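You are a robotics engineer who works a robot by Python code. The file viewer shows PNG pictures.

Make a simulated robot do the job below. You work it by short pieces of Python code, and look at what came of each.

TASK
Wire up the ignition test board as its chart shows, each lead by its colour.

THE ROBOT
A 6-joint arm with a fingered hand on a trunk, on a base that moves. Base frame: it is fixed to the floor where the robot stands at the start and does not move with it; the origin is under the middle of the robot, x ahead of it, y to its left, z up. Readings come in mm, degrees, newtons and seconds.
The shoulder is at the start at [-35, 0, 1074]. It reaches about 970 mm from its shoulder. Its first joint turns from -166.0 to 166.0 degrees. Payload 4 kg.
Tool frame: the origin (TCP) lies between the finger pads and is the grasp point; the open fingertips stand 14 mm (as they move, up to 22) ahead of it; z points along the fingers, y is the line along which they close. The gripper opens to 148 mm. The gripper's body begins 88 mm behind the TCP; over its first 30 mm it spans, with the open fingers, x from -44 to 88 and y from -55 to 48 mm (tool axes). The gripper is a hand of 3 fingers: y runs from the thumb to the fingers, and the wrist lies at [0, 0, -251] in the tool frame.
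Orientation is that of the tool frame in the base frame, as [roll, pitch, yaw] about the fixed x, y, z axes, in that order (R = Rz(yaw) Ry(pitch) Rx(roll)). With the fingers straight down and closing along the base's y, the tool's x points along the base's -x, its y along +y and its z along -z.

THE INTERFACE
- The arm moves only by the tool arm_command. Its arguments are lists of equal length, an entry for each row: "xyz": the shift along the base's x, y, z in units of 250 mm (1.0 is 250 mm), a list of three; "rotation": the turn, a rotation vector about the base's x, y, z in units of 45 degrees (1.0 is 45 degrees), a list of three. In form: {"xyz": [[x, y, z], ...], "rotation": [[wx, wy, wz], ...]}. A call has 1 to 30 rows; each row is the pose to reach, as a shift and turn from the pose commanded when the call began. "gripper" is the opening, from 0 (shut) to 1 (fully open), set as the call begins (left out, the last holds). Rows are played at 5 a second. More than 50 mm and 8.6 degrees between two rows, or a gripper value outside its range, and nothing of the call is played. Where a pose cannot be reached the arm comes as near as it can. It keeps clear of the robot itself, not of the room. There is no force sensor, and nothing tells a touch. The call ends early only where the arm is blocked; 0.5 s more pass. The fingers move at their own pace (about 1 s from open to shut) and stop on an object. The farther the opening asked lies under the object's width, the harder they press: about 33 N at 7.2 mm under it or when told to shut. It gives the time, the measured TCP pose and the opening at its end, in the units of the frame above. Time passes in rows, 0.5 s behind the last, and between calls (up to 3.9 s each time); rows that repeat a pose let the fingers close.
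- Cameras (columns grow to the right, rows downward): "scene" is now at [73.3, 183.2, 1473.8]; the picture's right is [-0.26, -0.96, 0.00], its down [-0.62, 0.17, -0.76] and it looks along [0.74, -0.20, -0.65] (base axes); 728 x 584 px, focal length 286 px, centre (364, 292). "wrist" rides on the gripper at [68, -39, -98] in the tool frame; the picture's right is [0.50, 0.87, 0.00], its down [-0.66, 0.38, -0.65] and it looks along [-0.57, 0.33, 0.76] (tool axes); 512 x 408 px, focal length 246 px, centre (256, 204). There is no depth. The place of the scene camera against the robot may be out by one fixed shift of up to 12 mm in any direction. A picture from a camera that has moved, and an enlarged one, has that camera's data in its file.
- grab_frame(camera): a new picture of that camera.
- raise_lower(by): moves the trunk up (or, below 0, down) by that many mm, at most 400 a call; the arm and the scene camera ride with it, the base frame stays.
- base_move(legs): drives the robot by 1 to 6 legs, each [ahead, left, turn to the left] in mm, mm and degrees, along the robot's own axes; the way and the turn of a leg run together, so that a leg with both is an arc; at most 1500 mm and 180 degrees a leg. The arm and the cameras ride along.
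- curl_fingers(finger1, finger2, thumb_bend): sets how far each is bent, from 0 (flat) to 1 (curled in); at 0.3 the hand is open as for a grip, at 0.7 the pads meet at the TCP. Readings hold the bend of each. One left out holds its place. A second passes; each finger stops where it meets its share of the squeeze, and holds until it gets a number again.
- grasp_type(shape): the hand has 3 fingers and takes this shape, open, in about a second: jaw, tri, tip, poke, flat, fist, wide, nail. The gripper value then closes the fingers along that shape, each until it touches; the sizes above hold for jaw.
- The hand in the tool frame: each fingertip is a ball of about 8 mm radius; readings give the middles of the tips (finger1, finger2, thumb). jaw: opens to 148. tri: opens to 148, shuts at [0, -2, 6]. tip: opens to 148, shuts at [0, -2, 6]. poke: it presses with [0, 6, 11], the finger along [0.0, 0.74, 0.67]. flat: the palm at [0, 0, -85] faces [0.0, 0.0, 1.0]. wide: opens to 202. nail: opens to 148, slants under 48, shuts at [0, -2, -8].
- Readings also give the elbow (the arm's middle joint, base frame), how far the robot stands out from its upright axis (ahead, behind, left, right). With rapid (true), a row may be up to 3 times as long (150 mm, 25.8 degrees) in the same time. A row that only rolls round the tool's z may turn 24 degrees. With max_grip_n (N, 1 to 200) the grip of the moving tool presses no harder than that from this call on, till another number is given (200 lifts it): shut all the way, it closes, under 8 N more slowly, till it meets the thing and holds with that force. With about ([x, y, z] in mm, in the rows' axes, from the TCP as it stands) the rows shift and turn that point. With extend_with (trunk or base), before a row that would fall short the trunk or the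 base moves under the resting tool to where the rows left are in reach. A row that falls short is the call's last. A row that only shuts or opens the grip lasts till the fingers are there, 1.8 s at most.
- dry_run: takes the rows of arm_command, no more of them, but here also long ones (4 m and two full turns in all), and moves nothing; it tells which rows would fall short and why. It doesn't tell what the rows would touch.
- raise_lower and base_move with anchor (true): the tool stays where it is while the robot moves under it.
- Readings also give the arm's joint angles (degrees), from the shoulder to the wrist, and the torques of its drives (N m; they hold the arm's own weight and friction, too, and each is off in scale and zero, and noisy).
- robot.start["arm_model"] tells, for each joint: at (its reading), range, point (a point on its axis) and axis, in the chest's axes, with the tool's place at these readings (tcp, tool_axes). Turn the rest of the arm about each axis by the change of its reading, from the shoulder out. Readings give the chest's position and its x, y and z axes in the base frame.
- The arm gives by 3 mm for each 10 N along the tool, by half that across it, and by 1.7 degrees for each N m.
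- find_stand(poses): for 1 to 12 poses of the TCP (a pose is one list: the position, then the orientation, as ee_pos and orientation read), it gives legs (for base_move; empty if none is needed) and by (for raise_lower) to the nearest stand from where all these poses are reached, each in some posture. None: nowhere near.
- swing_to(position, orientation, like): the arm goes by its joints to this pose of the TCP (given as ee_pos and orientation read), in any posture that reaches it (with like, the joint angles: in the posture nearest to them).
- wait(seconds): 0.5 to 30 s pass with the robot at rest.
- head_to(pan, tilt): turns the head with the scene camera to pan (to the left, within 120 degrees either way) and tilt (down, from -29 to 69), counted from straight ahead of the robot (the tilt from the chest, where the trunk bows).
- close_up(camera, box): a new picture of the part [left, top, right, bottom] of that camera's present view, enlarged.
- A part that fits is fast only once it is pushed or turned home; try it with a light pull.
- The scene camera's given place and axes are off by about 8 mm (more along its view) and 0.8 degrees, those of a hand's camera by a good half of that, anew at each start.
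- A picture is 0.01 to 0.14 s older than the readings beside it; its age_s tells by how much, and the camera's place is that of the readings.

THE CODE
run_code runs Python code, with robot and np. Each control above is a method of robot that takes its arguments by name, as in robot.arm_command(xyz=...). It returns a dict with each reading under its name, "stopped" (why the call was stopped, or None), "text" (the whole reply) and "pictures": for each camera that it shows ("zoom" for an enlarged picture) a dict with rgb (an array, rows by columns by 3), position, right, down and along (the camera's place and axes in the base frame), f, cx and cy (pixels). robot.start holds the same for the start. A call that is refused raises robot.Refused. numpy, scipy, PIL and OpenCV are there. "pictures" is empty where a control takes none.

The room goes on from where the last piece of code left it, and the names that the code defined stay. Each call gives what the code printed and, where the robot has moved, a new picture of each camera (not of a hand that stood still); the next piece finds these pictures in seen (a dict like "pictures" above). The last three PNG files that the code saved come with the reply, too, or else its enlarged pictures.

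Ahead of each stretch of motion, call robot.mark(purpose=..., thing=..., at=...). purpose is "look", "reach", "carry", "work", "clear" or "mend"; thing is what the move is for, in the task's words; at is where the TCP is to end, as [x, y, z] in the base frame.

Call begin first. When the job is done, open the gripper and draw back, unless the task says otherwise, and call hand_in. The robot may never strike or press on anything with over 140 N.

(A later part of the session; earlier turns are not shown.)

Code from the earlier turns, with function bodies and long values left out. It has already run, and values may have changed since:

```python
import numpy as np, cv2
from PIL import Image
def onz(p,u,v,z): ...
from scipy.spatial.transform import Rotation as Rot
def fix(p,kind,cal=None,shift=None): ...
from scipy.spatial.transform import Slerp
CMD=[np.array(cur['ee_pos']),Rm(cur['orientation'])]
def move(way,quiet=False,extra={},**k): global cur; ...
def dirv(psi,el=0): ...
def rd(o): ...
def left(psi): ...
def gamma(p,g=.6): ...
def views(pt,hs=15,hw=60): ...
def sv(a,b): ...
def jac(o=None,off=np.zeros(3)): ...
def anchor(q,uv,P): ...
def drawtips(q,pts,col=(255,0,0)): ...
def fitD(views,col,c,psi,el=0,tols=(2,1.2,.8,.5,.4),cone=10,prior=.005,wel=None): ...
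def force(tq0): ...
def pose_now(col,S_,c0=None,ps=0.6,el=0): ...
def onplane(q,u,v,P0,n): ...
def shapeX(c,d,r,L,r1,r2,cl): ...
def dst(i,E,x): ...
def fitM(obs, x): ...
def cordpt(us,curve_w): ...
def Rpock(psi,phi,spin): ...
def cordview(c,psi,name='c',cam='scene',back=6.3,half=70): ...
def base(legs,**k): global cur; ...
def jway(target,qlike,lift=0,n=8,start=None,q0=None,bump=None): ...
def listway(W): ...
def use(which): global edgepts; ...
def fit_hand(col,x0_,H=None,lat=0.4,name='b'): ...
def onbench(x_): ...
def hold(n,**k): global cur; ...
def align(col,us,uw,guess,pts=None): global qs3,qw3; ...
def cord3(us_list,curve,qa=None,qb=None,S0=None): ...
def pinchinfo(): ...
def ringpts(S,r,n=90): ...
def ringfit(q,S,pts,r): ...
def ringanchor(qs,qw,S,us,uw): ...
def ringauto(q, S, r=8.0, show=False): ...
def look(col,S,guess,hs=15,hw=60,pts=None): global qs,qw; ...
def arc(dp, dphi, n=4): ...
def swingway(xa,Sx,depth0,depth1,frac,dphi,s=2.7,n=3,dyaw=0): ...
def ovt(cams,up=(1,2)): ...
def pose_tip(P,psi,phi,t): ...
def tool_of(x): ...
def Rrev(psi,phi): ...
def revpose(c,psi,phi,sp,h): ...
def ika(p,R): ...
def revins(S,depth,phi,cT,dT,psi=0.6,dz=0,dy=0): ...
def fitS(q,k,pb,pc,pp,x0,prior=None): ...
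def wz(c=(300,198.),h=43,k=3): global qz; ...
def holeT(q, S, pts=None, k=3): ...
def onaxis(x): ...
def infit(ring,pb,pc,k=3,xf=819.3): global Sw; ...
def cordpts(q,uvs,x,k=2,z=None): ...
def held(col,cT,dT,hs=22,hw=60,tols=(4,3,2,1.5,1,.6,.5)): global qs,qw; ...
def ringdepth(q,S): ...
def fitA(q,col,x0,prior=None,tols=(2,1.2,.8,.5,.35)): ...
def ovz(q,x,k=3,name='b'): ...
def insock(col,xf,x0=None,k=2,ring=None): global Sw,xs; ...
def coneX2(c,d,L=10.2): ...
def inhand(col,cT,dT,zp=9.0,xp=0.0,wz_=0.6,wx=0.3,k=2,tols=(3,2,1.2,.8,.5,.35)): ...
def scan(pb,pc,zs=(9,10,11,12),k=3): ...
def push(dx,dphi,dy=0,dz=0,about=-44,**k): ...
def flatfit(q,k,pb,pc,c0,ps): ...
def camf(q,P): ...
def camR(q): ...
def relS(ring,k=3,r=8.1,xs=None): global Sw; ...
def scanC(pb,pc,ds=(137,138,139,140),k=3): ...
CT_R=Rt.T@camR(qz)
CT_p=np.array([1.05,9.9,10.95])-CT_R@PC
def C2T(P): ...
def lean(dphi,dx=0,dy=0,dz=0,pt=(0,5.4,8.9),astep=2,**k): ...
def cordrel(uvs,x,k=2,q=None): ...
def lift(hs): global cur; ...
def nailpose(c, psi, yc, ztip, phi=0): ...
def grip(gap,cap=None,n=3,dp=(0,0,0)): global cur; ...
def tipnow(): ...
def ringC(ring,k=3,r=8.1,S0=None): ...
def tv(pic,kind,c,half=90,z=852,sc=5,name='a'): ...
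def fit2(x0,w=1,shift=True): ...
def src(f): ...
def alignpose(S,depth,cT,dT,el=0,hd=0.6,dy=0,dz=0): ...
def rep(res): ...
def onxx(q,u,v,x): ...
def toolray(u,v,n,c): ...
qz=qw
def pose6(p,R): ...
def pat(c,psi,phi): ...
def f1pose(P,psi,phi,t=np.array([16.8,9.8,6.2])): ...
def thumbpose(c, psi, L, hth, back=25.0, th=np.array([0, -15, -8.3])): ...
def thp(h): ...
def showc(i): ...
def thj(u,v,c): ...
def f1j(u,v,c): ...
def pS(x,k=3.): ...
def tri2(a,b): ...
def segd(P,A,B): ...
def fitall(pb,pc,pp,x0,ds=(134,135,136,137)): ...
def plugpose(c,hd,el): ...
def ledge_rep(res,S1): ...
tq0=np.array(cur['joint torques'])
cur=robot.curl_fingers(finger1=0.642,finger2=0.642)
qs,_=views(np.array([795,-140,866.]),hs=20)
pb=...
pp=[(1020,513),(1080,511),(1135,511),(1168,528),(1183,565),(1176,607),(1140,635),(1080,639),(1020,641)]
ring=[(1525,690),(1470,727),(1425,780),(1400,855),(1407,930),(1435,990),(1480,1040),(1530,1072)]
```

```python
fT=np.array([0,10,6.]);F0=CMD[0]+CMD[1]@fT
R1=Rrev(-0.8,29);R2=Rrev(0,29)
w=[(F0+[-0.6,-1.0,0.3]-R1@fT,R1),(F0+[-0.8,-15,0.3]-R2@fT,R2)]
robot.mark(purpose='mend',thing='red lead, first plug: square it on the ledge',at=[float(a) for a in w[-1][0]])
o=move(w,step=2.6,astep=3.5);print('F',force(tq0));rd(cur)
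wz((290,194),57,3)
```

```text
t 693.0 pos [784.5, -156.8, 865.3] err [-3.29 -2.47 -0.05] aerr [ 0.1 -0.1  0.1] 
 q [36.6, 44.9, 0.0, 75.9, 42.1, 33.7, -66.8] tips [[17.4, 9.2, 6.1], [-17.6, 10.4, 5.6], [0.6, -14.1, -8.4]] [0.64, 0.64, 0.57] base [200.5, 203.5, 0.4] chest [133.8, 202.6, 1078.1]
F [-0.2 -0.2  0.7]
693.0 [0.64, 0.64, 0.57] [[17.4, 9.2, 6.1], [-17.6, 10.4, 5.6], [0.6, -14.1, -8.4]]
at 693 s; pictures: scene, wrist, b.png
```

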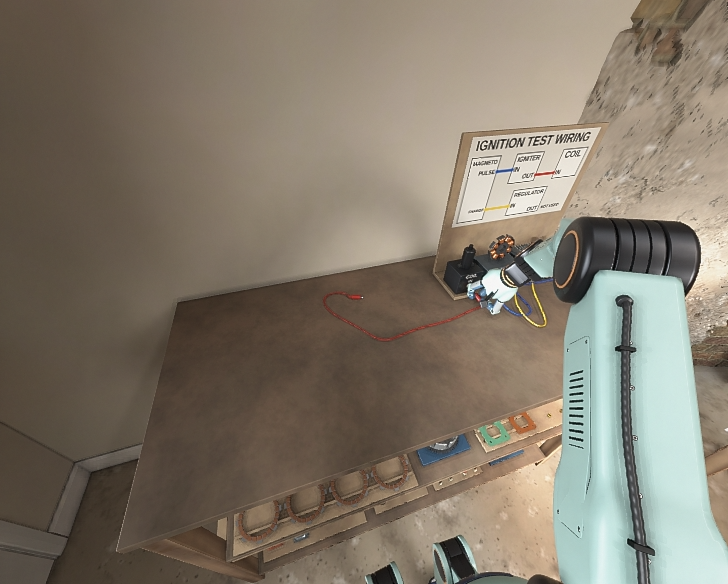

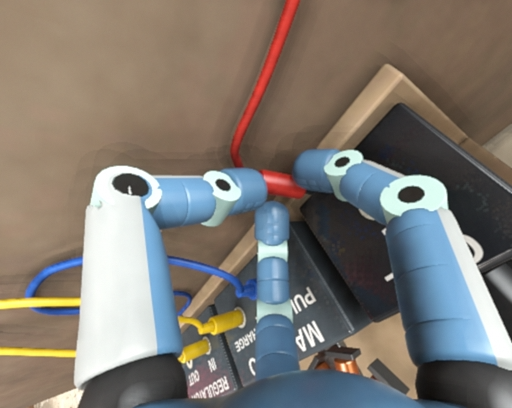

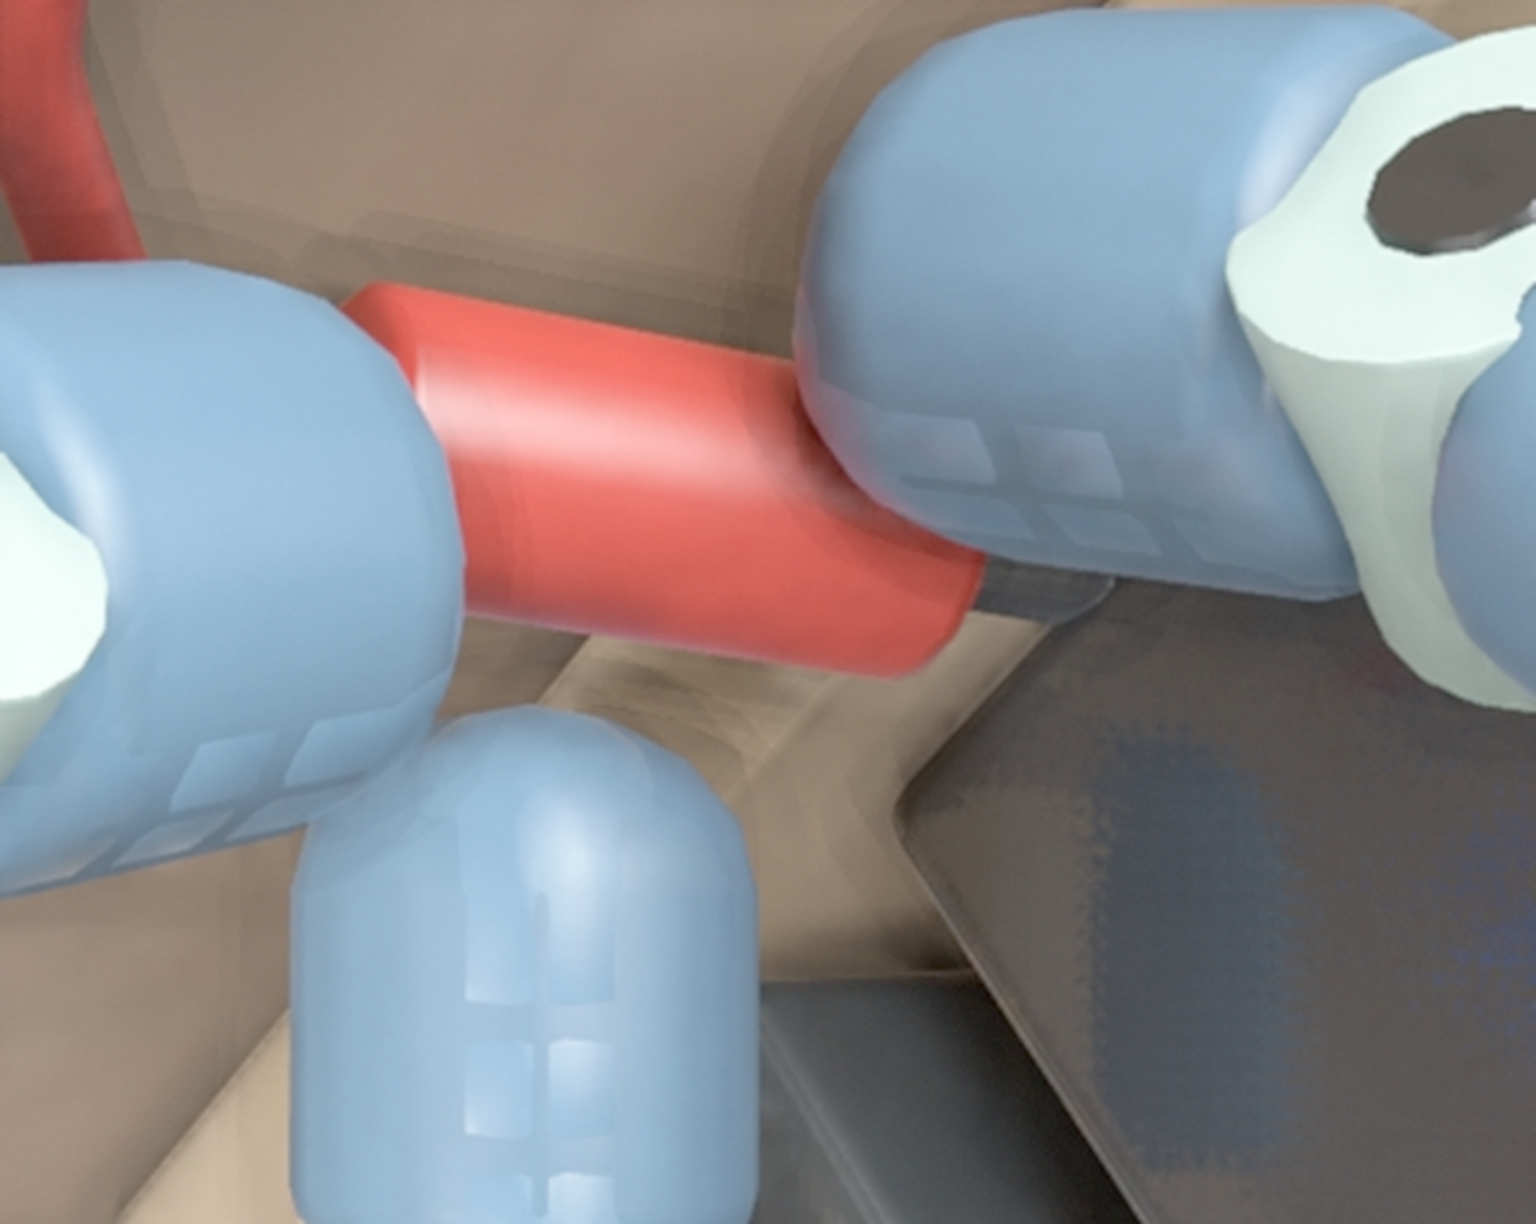

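```python
pb=[(346,301),(366,286),(390,281),(430,288),(520,305),(640,328),(780,356),(984,563),(974,598),(952,638),(928,664),(897,678),(860,675),(770,660),(660,644),(560,629),(480,616)]
pp=[(1110,590),(1095,608),(1060,624),(1020,618),(985,613)]
res=fitall(pb,[],pp,np.r_[794,-153,862,10,22],ds=(135,137,139))
for uv in [(545,698),(590,637),(285,1015),(120,1215)]: print('ledge foot',onz(qz,uv[0]/3,uv[1]/3,852))
for uv in [(1050,630),(900,795)]: print('face foot',onz(qz,uv[0]/3,uv[1]/3,864))
qs,_=views(np.array([790,-152,866.]),hs=20);Image.fromarray(gamma(qs)).resize((1092,876),Image.LANCZOS).save('a.png')
wz((290,194),57,3)
```

```text
None 5 [ 790.9 -153.2  860.6   10.9   19.2] 0.148 depth 133.9 tool [3.3 3.2 8.8] yaw 10.4 pitch 9.5 z@y6 9.3 tip [ 811.5 -149.2  867.9]
None 0 [ 790.  -152.5  861.2   11.    17.2] 0.038 depth 132.6 tool [3.9 2.7 7.8] yaw 10.6 pitch 11.5 z@y6 8.5 tip [ 810.8 -148.5  867.8]
135 0 [ 791.7 -153.6  860.    14.3   21.4] 0.092 depth 134.9 tool [2.9 3.5 9.7] yaw 13.3 pitch 7.0 z@y6 10.0 tip [ 811.7 -148.5  868.1]
137 0 [ 793.1 -154.4  859.    16.4   24.1] 0.175 depth 136.9 tool [ 2.   4.3 11.3] yaw 14.9 pitch 4.1 z@y6 11.4 tip [ 812.5 -148.7  868.1]
139 0 [ 794.5 -155.2  858.    17.    25.4] 0.275 depth 138.7 tool [ 1.2  5.1 12.8] yaw 15.2 pitch 2.8 z@y6 12.8 tip [ 813.7 -149.4  867.6]
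ledge foot [ 807.88 -174.94  852.  ]
ledge foot [ 807.5  -170.53  852.  ]
ledge foot [ 808.14 -200.4   852.  ]
ledge foot [ 808.26 -218.95  852.  ]
face foot [ 818.24 -156.09  864.  ]
face foot [ 818.67 -167.8   864.  ]
at 693 s; pictures: a.png, b.png
```

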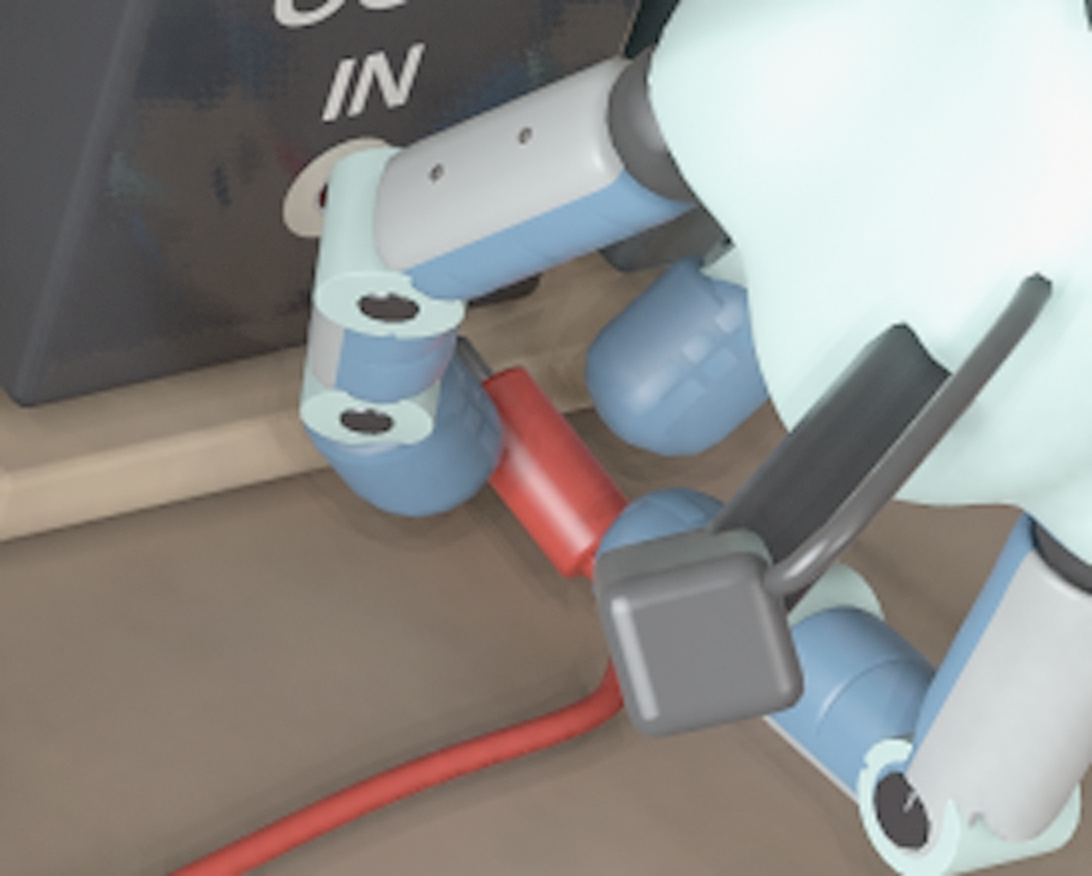

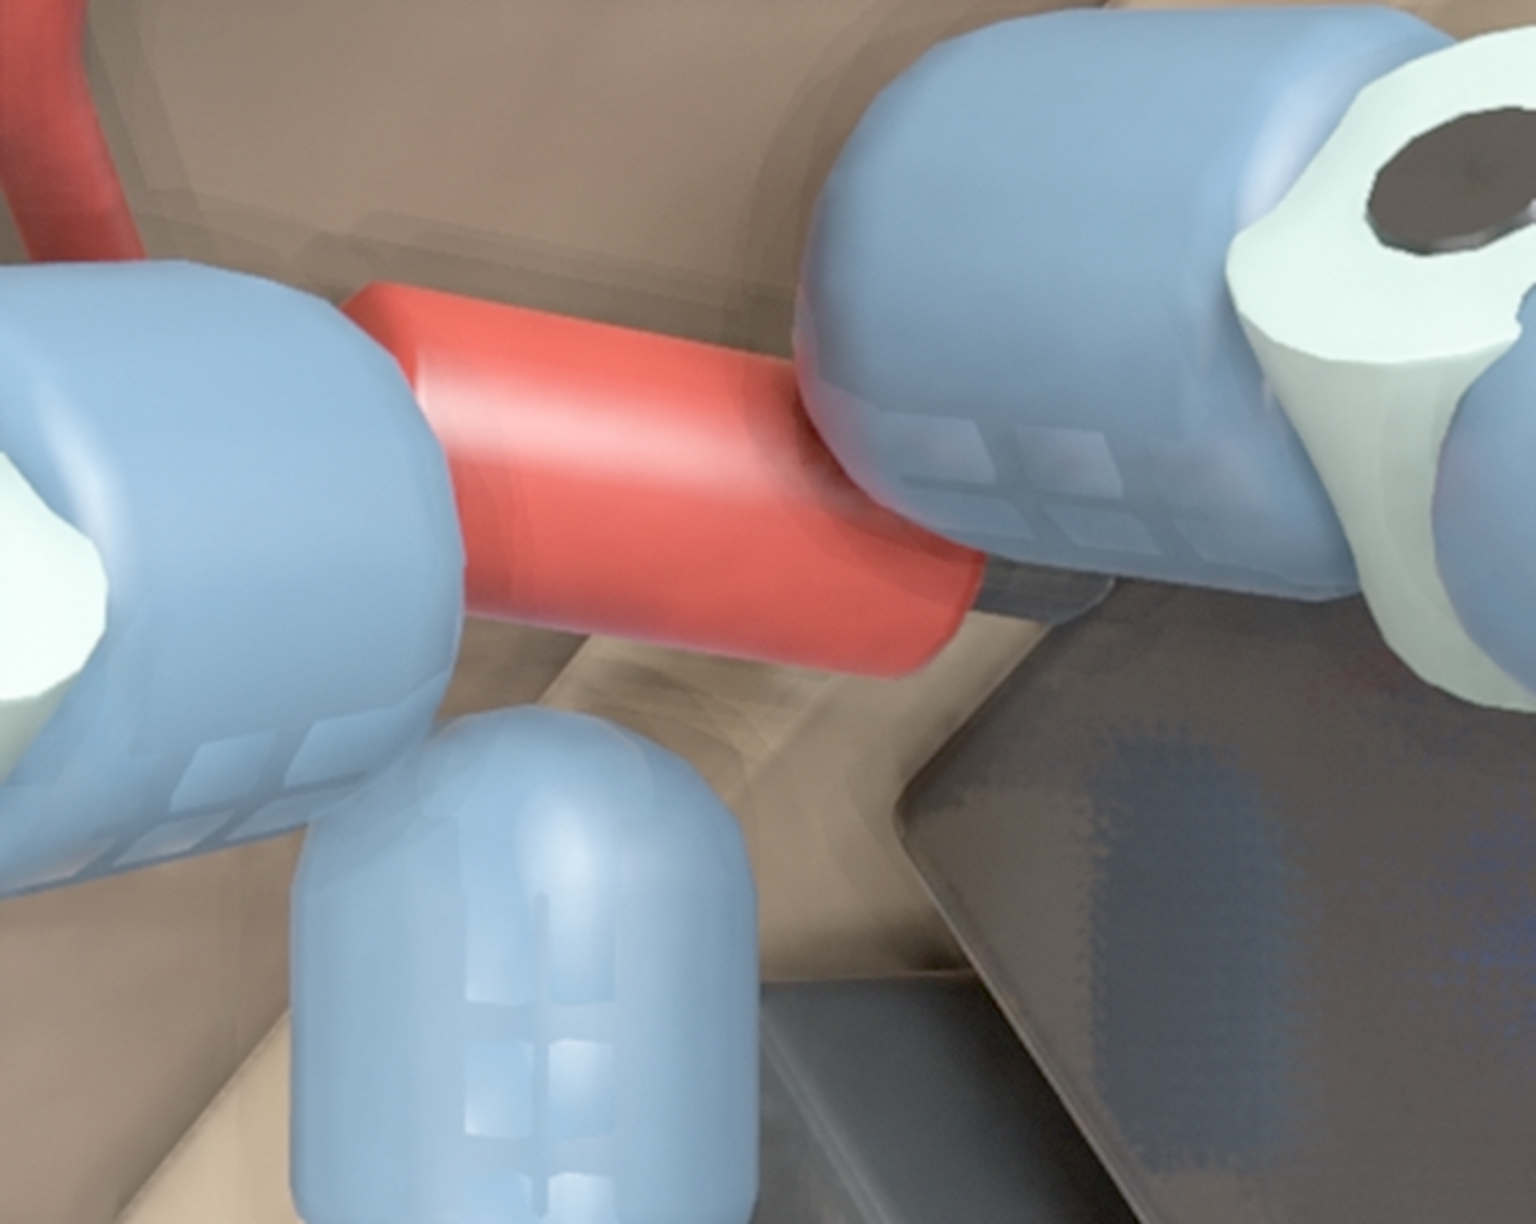

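```python
tq0=np.array(cur['joint torques'])
cur=robot.curl_fingers(finger1=0.684,finger2=0.684);rd(cur);print('F',force(tq0),cur['ee_pos'])
wz((286,194),54,3)
```

```text
694.3 [0.68, 0.68, 0.57] [[11.6, 5.9, 6.4], [-11.8, 5.6, 6.1], [0.6, -14.1, -8.4]]
F [ 0.3  0.1 -0.9] [784.3, -156.7, 865.5]
at 694 s; pictures: scene, wrist, b.png
```

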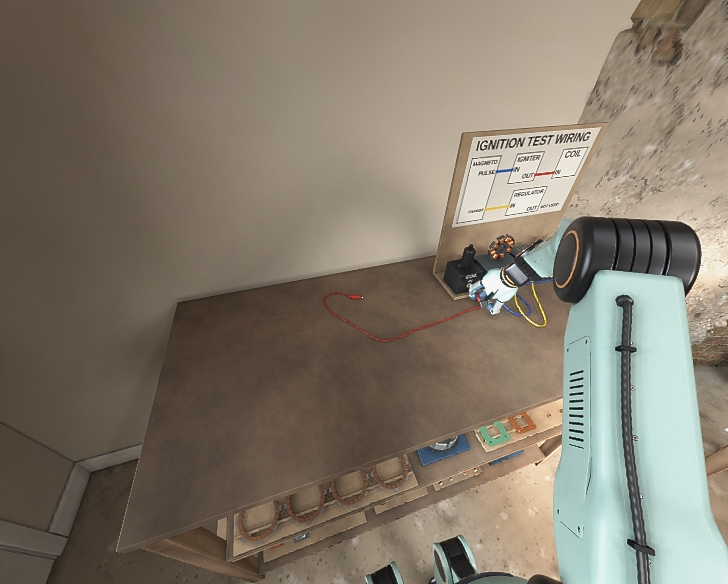

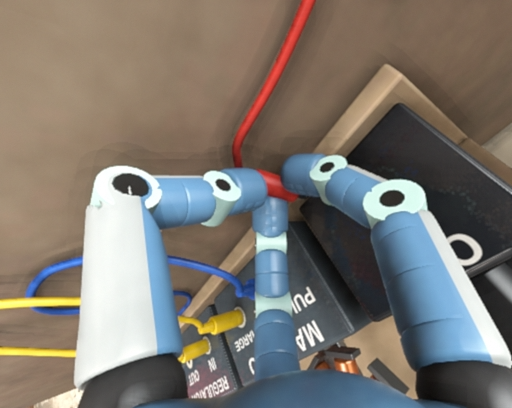

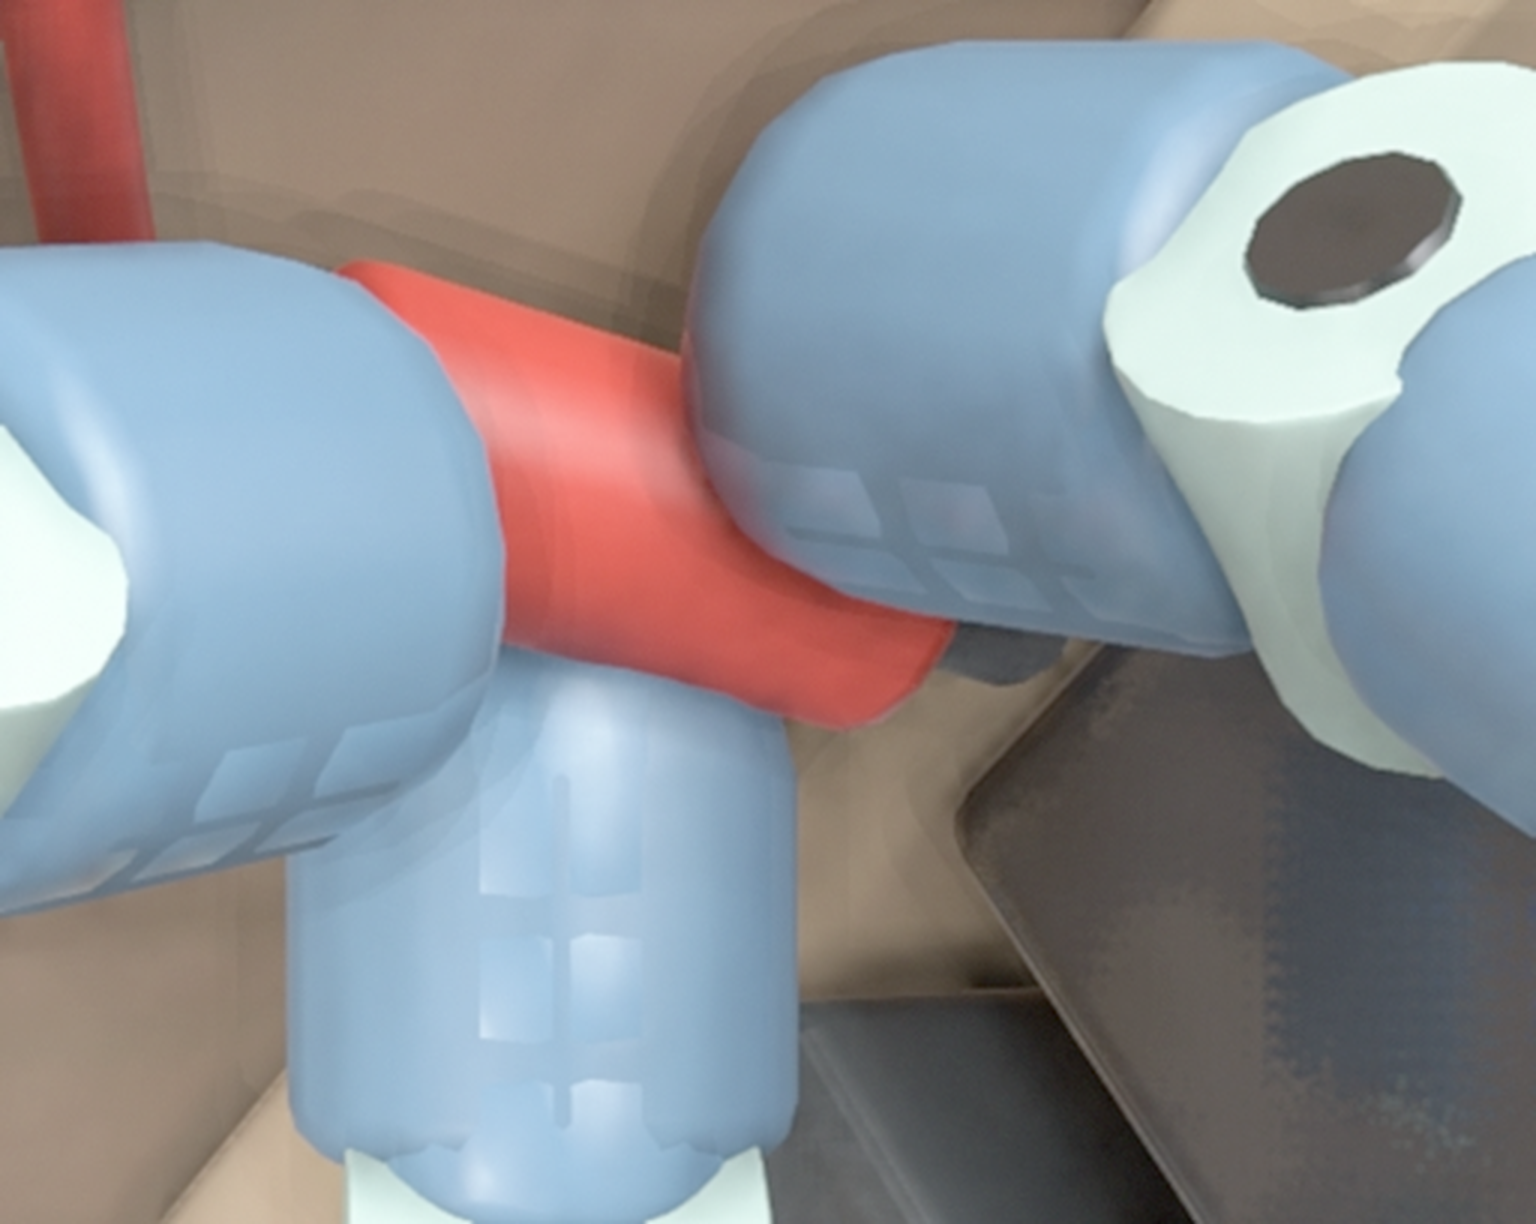

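```python
pb=[(338,270),(355,261),(378,261),(420,274),(500,298),(590,326),(675,353),(955,630),(940,660),(915,693),(882,719),(845,729),(810,724),(780,715),(700,693),(610,669),(515,644)]
pp=[(1063,645),(1040,674),(1000,685),(965,678),(945,671)]
res=fitall(pb,[],pp,np.r_[789,-155,861,2,18],ds=(133,134,135,136))
```

```text
None 5 [ 789.  -155.3  860.     1.4   17.4] 0.148 depth 134.5 tool [0.9 1.2 8.6] yaw 1.3 pitch 11.8 z@y6 9.6 tip [ 810.2 -154.8  866.6]
None 0 [ 787.9 -154.6  860.7    3.3   17.2] 0.027 depth 132.9 tool [1.7 0.6 7.4] yaw 3.1 pitch 12.0 z@y6 8.6 tip [ 809.  -153.4  867.3]
133 0 [ 787.9 -154.6  860.7    3.3   17.3] 0.026 depth 133.0 tool [1.6 0.6 7.5] yaw 3.1 pitch 11.9 z@y6 8.6 tip [ 809.1 -153.4  867.3]
134 0 [ 788.6 -155.1  860.1    4.1   18.8] 0.038 depth 134.0 tool [1.2 0.9 8.3] yaw 3.9 pitch 10.4 z@y6 9.2 tip [ 809.6 -153.6  867.3]
135 0 [ 789.3 -155.5  859.6    4.9   20.2] 0.06 depth 135.0 tool [0.7 1.3 9.1] yaw 4.6 pitch 9.0 z@y6 9.9 tip [ 810.1 -153.8  867.3]
136 0 [ 790.  -156.   859.1    6.    22. ] 0.085 depth 136.0 tool [0.3 1.7 9.9] yaw 5.6 pitch 7.1 z@y6 10.5 tip [ 810.5 -153.8  867.4]
at 694 s; pictures: none, as the robot has not moved
```

```python
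r_=(res[2]+res[3])/2;PC=camf(qz,r_[:3]);DC=camR(qz).T@dirv(r_[3],r_[4]);cT=CT_p+CT_R@PC;dT=CT_R@DC
c0=CMD[0]+CMD[1]@cT;print(c0)
pl,Rl,v=plugpose([798.3,-151,864.0],1.5,27.5);print(pl,v)
pm,Rmm,_=plugpose([793,-151.5,865.5],2.5,24);pm2,Rmm2,_=plugpose([797.8,-151,866.2],1.5,27.5)
robot.mark(purpose='mend',thing='red lead, first plug: rest it on the ledge for a deeper grip',at=[float(a) for a in pl])
o=move([(pm,Rmm),(pm2,Rmm2),(pl,Rl)],step=2.4,astep=3);rd(cur)
wz((286,194),54,3)
```

```text
[ 792.29 -152.92  858.8 ]
[ 792.71 -152.18  869.69] [-2.39 38.72]
t 695.9 pos [789.1, -153.9, 870.2] err [-3.61 -1.72  0.51] aerr [ 0.1  -0.09 -0.31] 
 q [37.4, 42.9, 0.0, 84.2, 69.3, 27.2, -91.1] tips [[11.9, 5.8, 4.6], [-11.2, 4.5, 5.0], [0.6, -14.1, -8.4]] [0.68, 0.68, 0.57] base [200.5, 203.5, 0.4] chest [133.8, 202.6, 1078.1]
695.9 [0.68, 0.68, 0.57] [[11.9, 5.8, 4.6], [-11.2, 4.5, 5.0], [0.6, -14.1, -8.4]]
at 696 s; pictures: scene, wrist, b.png
```

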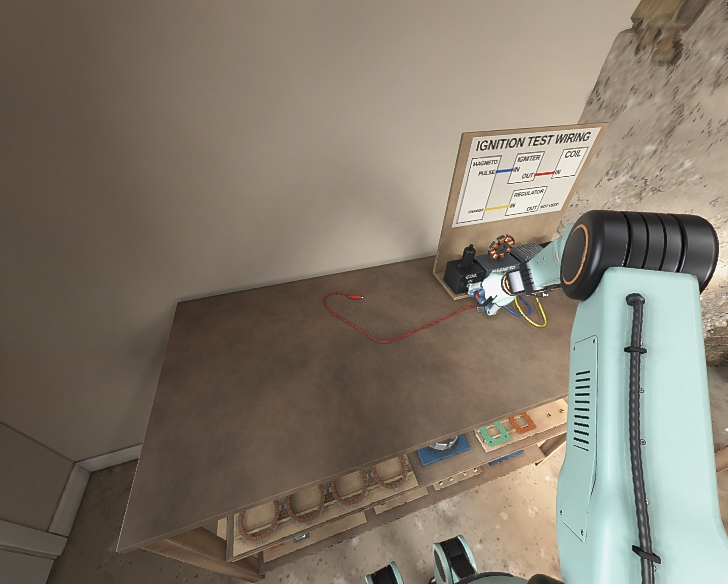

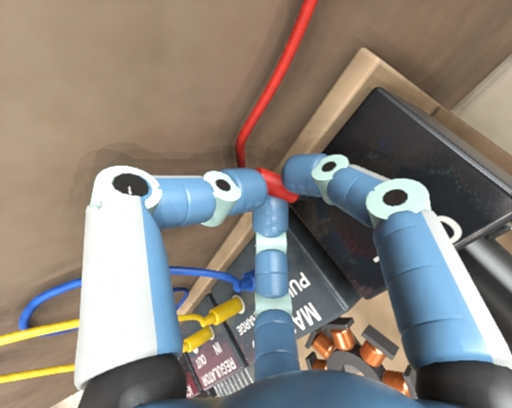

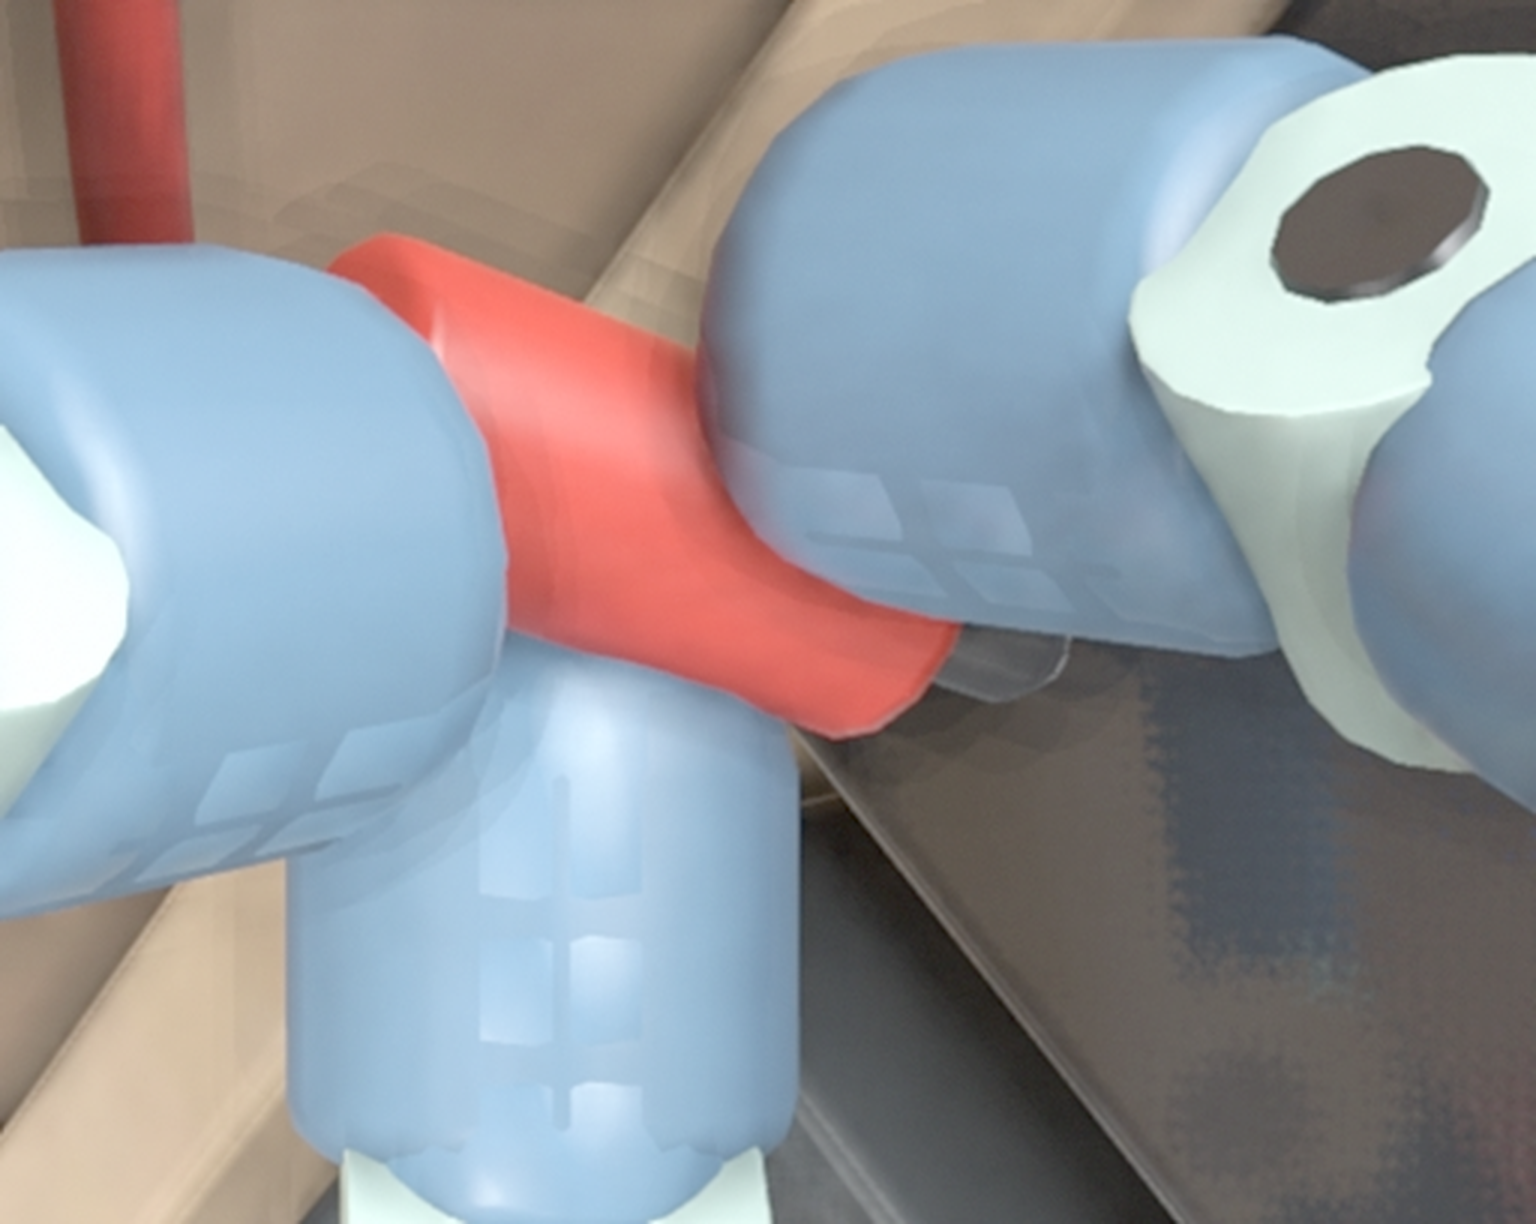

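```python
pb=[(331,264),(360,241),(388,233),(420,240),(500,271),(590,305),(690,347),(960,632),(944,664),(918,700),(880,730),(840,740),(805,730),(740,700),(660,673),(580,651),(515,626)]
pp=[(1069,645),(1060,675),(1030,696),(995,702),(945,688)]
pb=[p_ for p_ in pb if p_ not in [(660,673),(580,651)]]
res=fitall(pb,[],pp,np.r_[795,-153,864,0,28],ds=(133,134,135,136))
for uv in [(588,300),(795,3),(172,888),(5,1125)]: print('ledge foot',onz(qz,uv[0]/3,uv[1]/3,852))
for uv in [(1270,35),(1298,3),(338,1182),(302,1220)]: print('face foot',onz(qz,uv[0]/3,uv[1]/3,864))
fw=fix(robot.grab_frame(camera='wrist')['pictures']['wrist'],'wrist');print(force(tq0))
```

```text
None 5 [ 795.  -152.8  865.6   -3.8   28.8] 0.159 depth 133.3 tool [1.9 0.9 7.9] yaw -1.0 pitch 9.9 z@y6 8.8 tip [ 814.4 -154.1  876.2]
None 0 [ 795.5 -153.   865.2   -0.7   31.5] 0.069 depth 133.9 tool [1.7 1.1 8.5] yaw 1.7 pitch 7.2 z@y6 9.1 tip [ 814.4 -153.3  876.8]
133 0 [ 794.8 -152.6  865.6   -1.7   29.9] 0.071 depth 133.0 tool [2.1 0.8 7.8] yaw 0.8 pitch 8.8 z@y6 8.6 tip [ 814.  -153.2  876.7]
134 0 [ 795.5 -153.1  865.2   -0.6   31.7] 0.067 depth 134.0 tool [1.6 1.1 8.6] yaw 1.8 pitch 7.0 z@y6 9.2 tip [ 814.4 -153.3  876.8]
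135 0 [ 796.3 -153.6  864.8    1.    33.9] 0.073 depth 135.0 tool [1.2 1.4 9.4] yaw 3.0 pitch 4.7 z@y6 9.8 tip [ 814.7 -153.3  877.2]
136 0 [ 797.  -154.1  864.4    2.6   36.1] 0.091 depth 136.0 tool [ 0.7  1.8 10.2] yaw 4.3 pitch 2.4 z@y6 10.4 tip [ 815.  -153.2  877.5]
ledge foot [ 807.63 -156.35  852.  ]
ledge foot [ 807.29 -139.99  852.  ]
ledge foot [ 807.97 -196.64  852.  ]
ledge foot [ 808.2  -216.85  852.  ]
face foot [ 818.22 -131.03  864.  ]
face foot [ 818.34 -129.41  864.  ]
face foot [ 819.51 -209.77  864.  ]
face foot [ 819.04 -213.12  864.  ]
[ 0.   0.1 -0.4]
at 696 s; pictures: none, as the robot has not moved
```

```python
cur=robot.curl_fingers(finger1=0.653,finger2=0.653);rd(cur);print('F',force(tq0),cur['ee_pos'])
wz((286,194),54,3)
```

```text
696.9 [0.65, 0.65, 0.57] [[16.3, 7.2, 6.0], [-15.5, 7.8, 7.0], [0.6, -14.1, -8.4]]
F [-0.   0.2  0.4] [789.1, -153.8, 870.3]
at 697 s; pictures: scene, wrist, b.png
```

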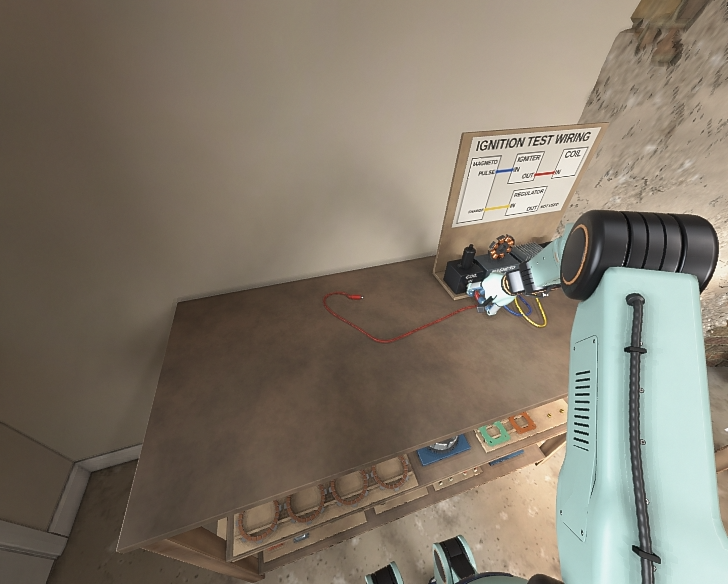

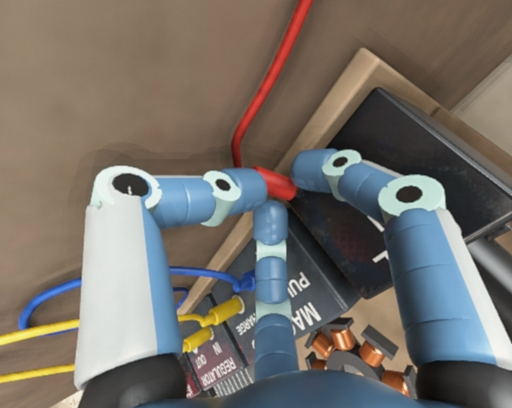

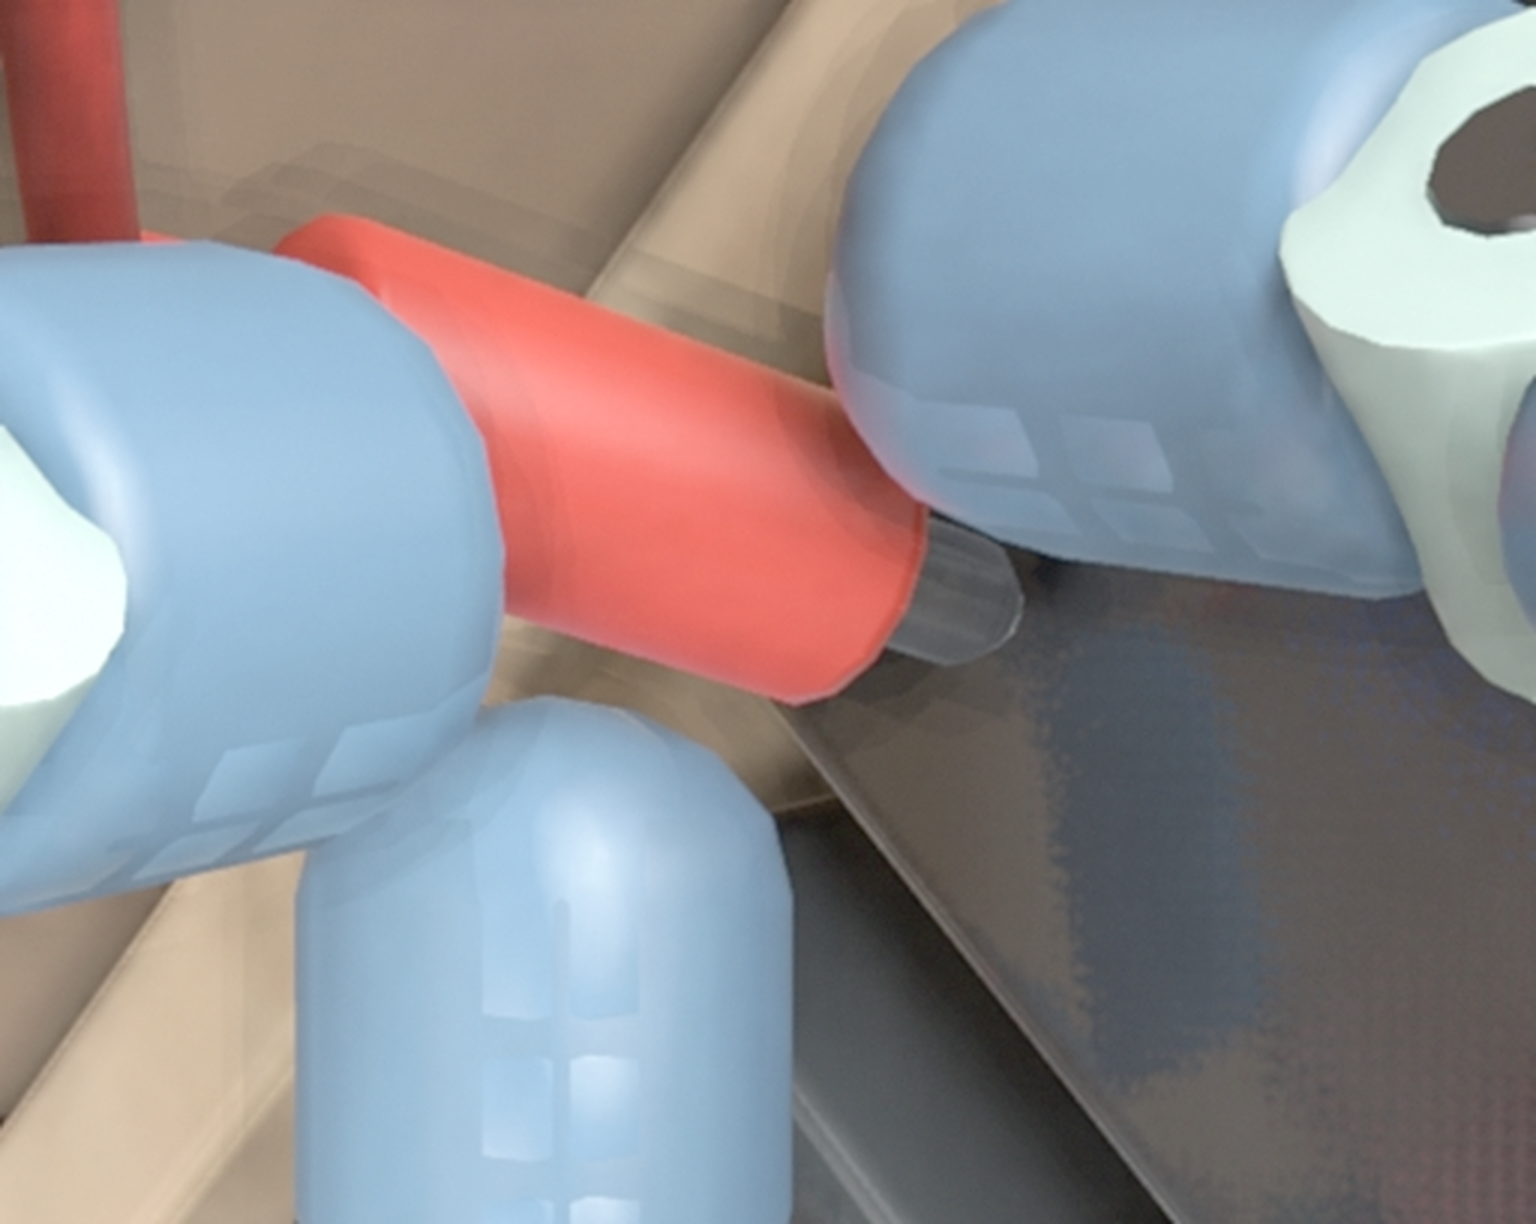

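```python
pb=[(276,249),(300,226),(328,214),(360,218),(440,246),(530,279),(640,320),(740,359),(825,392),(929,515),(923,555),(907,605),(885,650),(860,678),(828,699),(795,705),(760,696),(680,670),(590,641),(515,616)]
pp=[(940,520),(985,538),(1012,566),(1023,602),(1010,638),(980,658),(945,665),(905,654)]
res=fitall(pb,[],pp,np.r_[795,-153,864,0,28],ds=(133,134,135))
for r_ in res[:2]:
    d=dirv(r_[3],r_[4]);E=np.array([807.5,r_[1]+10*d[1],864]);se=(E-r_[:3])@d
    print('s_e',se.round(1),'gap to edge',(np.linalg.norm((E-r_[:3]-se*d)[[0,2]])-6.1).round(1),'tail h',((r_[:3]-23.2*d)[2]-2.4-852).round(1))
q_old=qz;wz((286,194),54,3);print(np.abs(qz['rgb'].astype(float)-q_old['rgb']).mean())
```

```text
None 8 [ 793.2 -152.4  864.2   -2.2   26.5] 0.267 depth 132.4 tool [ 2.  -1.5  7.9] yaw 0.4 pitch 12.2 z@y6 9.5 tip [ 813.  -153.2  874.1]
None 0 [ 794.8 -153.5  863.3   -0.8   29.3] 0.054 depth 134.5 tool [ 1.1 -0.7  9.6] yaw 1.6 pitch 9.3 z@y6 10.7 tip [ 814.1 -153.7  874.2]
133 0 [ 793.6 -152.7  864.    -2.3   26.8] 0.066 depth 133.0 tool [ 1.7 -1.2  8.4] yaw 0.3 pitch 11.9 z@y6 9.9 tip [ 813.4 -153.5  874. ]
134 0 [ 794.4 -153.2  863.6   -1.3   28.4] 0.054 depth 134.0 tool [ 1.3 -0.9  9.2] yaw 1.2 pitch 10.2 z@y6 10.4 tip [ 813.9 -153.7  874.1]
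135 0 [ 795.1 -153.7  863.1    0.    30.4] 0.053 depth 135.0 tool [ 0.8 -0.6 10. ] yaw 2.3 pitch 8.2 z@y6 11.0 tip [ 814.3 -153.7  874.4]
s_e 12.7 gap to edge 0.5 tail h -0.5
s_e 11.4 gap to edge -0.4 tail h -2.4
9.554074754901961
at 697 s; pictures: b.png
```

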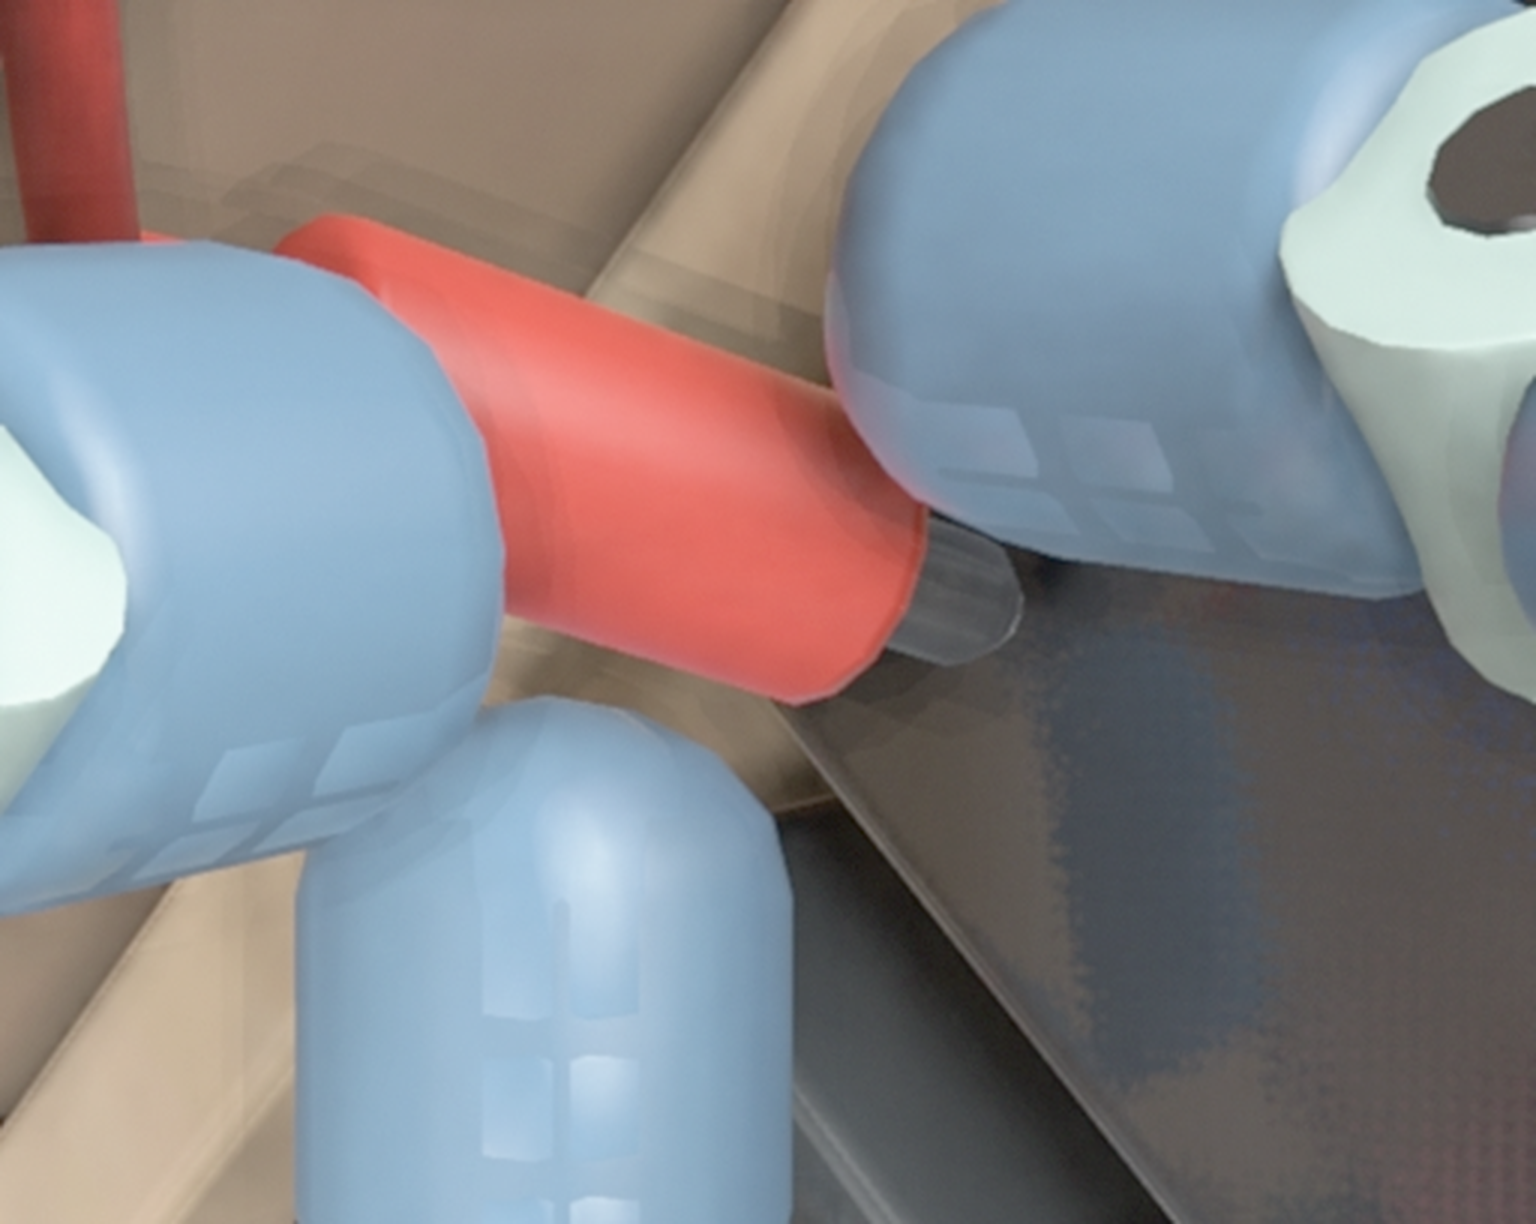

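```python
r_=(res[2]+res[3])/2;cT=C2T(r_[:3]);dT=CT_R@(camR(qz).T@dirv(r_[3],r_[4]))
Pw=CMD[0]+CMD[1]@cT;dW=CMD[1]@dT;el=np.degrees(np.arcsin(dW[2]));hd=np.degrees(np.arctan2(dW[1],dW[0]));print(cT,Pw,el,hd)
nW=np.cross(dW,left(hd));print(nW)
thT=np.array([1.5,-14.1,-8.4])
Rg=Rrev(hd-0.3,el+7.5);pg=Pw-Rg@np.array([1.4,8.4,5.9])
T0=CMD[0]+CMD[1]@thT;Tf=pg+Rg@thT
for T in (T0,Tf): print('thumb s',(T-Pw)@dW,'perp',(T-Pw)@nW)
R1=Slerp([0,1],Rot.from_matrix([CMD[1],Rg]))([.2,.9]).as_matrix()
T1=T0+0.9*nW-1.2*dW;T2=Tf+2.2*nW-0.4*dW
w=[(T1-R1[0]@thT,R1[0]),(T2-R1[1]@thT,R1[1]),(pg,Rg),(pg+[1.5,0,0.1],Rg)]
robot.mark(purpose='mend',thing='red lead, first plug: grip it at its axis',at=[float(a) for a in w[-1][0]])
o=move(w,step=1.5,astep=2);print('F',force(tq0));rd(cur)
wz((290,194),54,3)
```

```text
[ 1.51 -1.06  8.79] [ 797.44 -150.86  862.17] 27.653546511692333 -1.599601395795105
[-0.46  0.01  0.89]
thumb s -16.092316954475436 perp 14.370608239493743
thumb s -24.17324680700824 perp 11.240409757795216
t 699.2 pos [785.5, -152.8, 862.6] err [-3.13 -0.88  0.35] aerr [ 0.11  0.25 -0.1 ] 
 q [37.0, 43.6, 0.0, 82.1, 59.1, 28.1, -81.8] tips [[15.7, 9.3, 6.4], [-14.5, 9.5, 6.3], [0.6, -14.1, -8.4]] [0.65, 0.65, 0.58] base [200.5, 203.5, 0.4] chest [133.8, 202.6, 1078.1]
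F [ 0.5  0.1 -0.8]
699.2 [0.65, 0.65, 0.58] [[15.7, 9.3, 6.4], [-14.5, 9.5, 6.3], [0.6, -14.1, -8.4]]
at 699 s; pictures: scene, wrist, b.png
```

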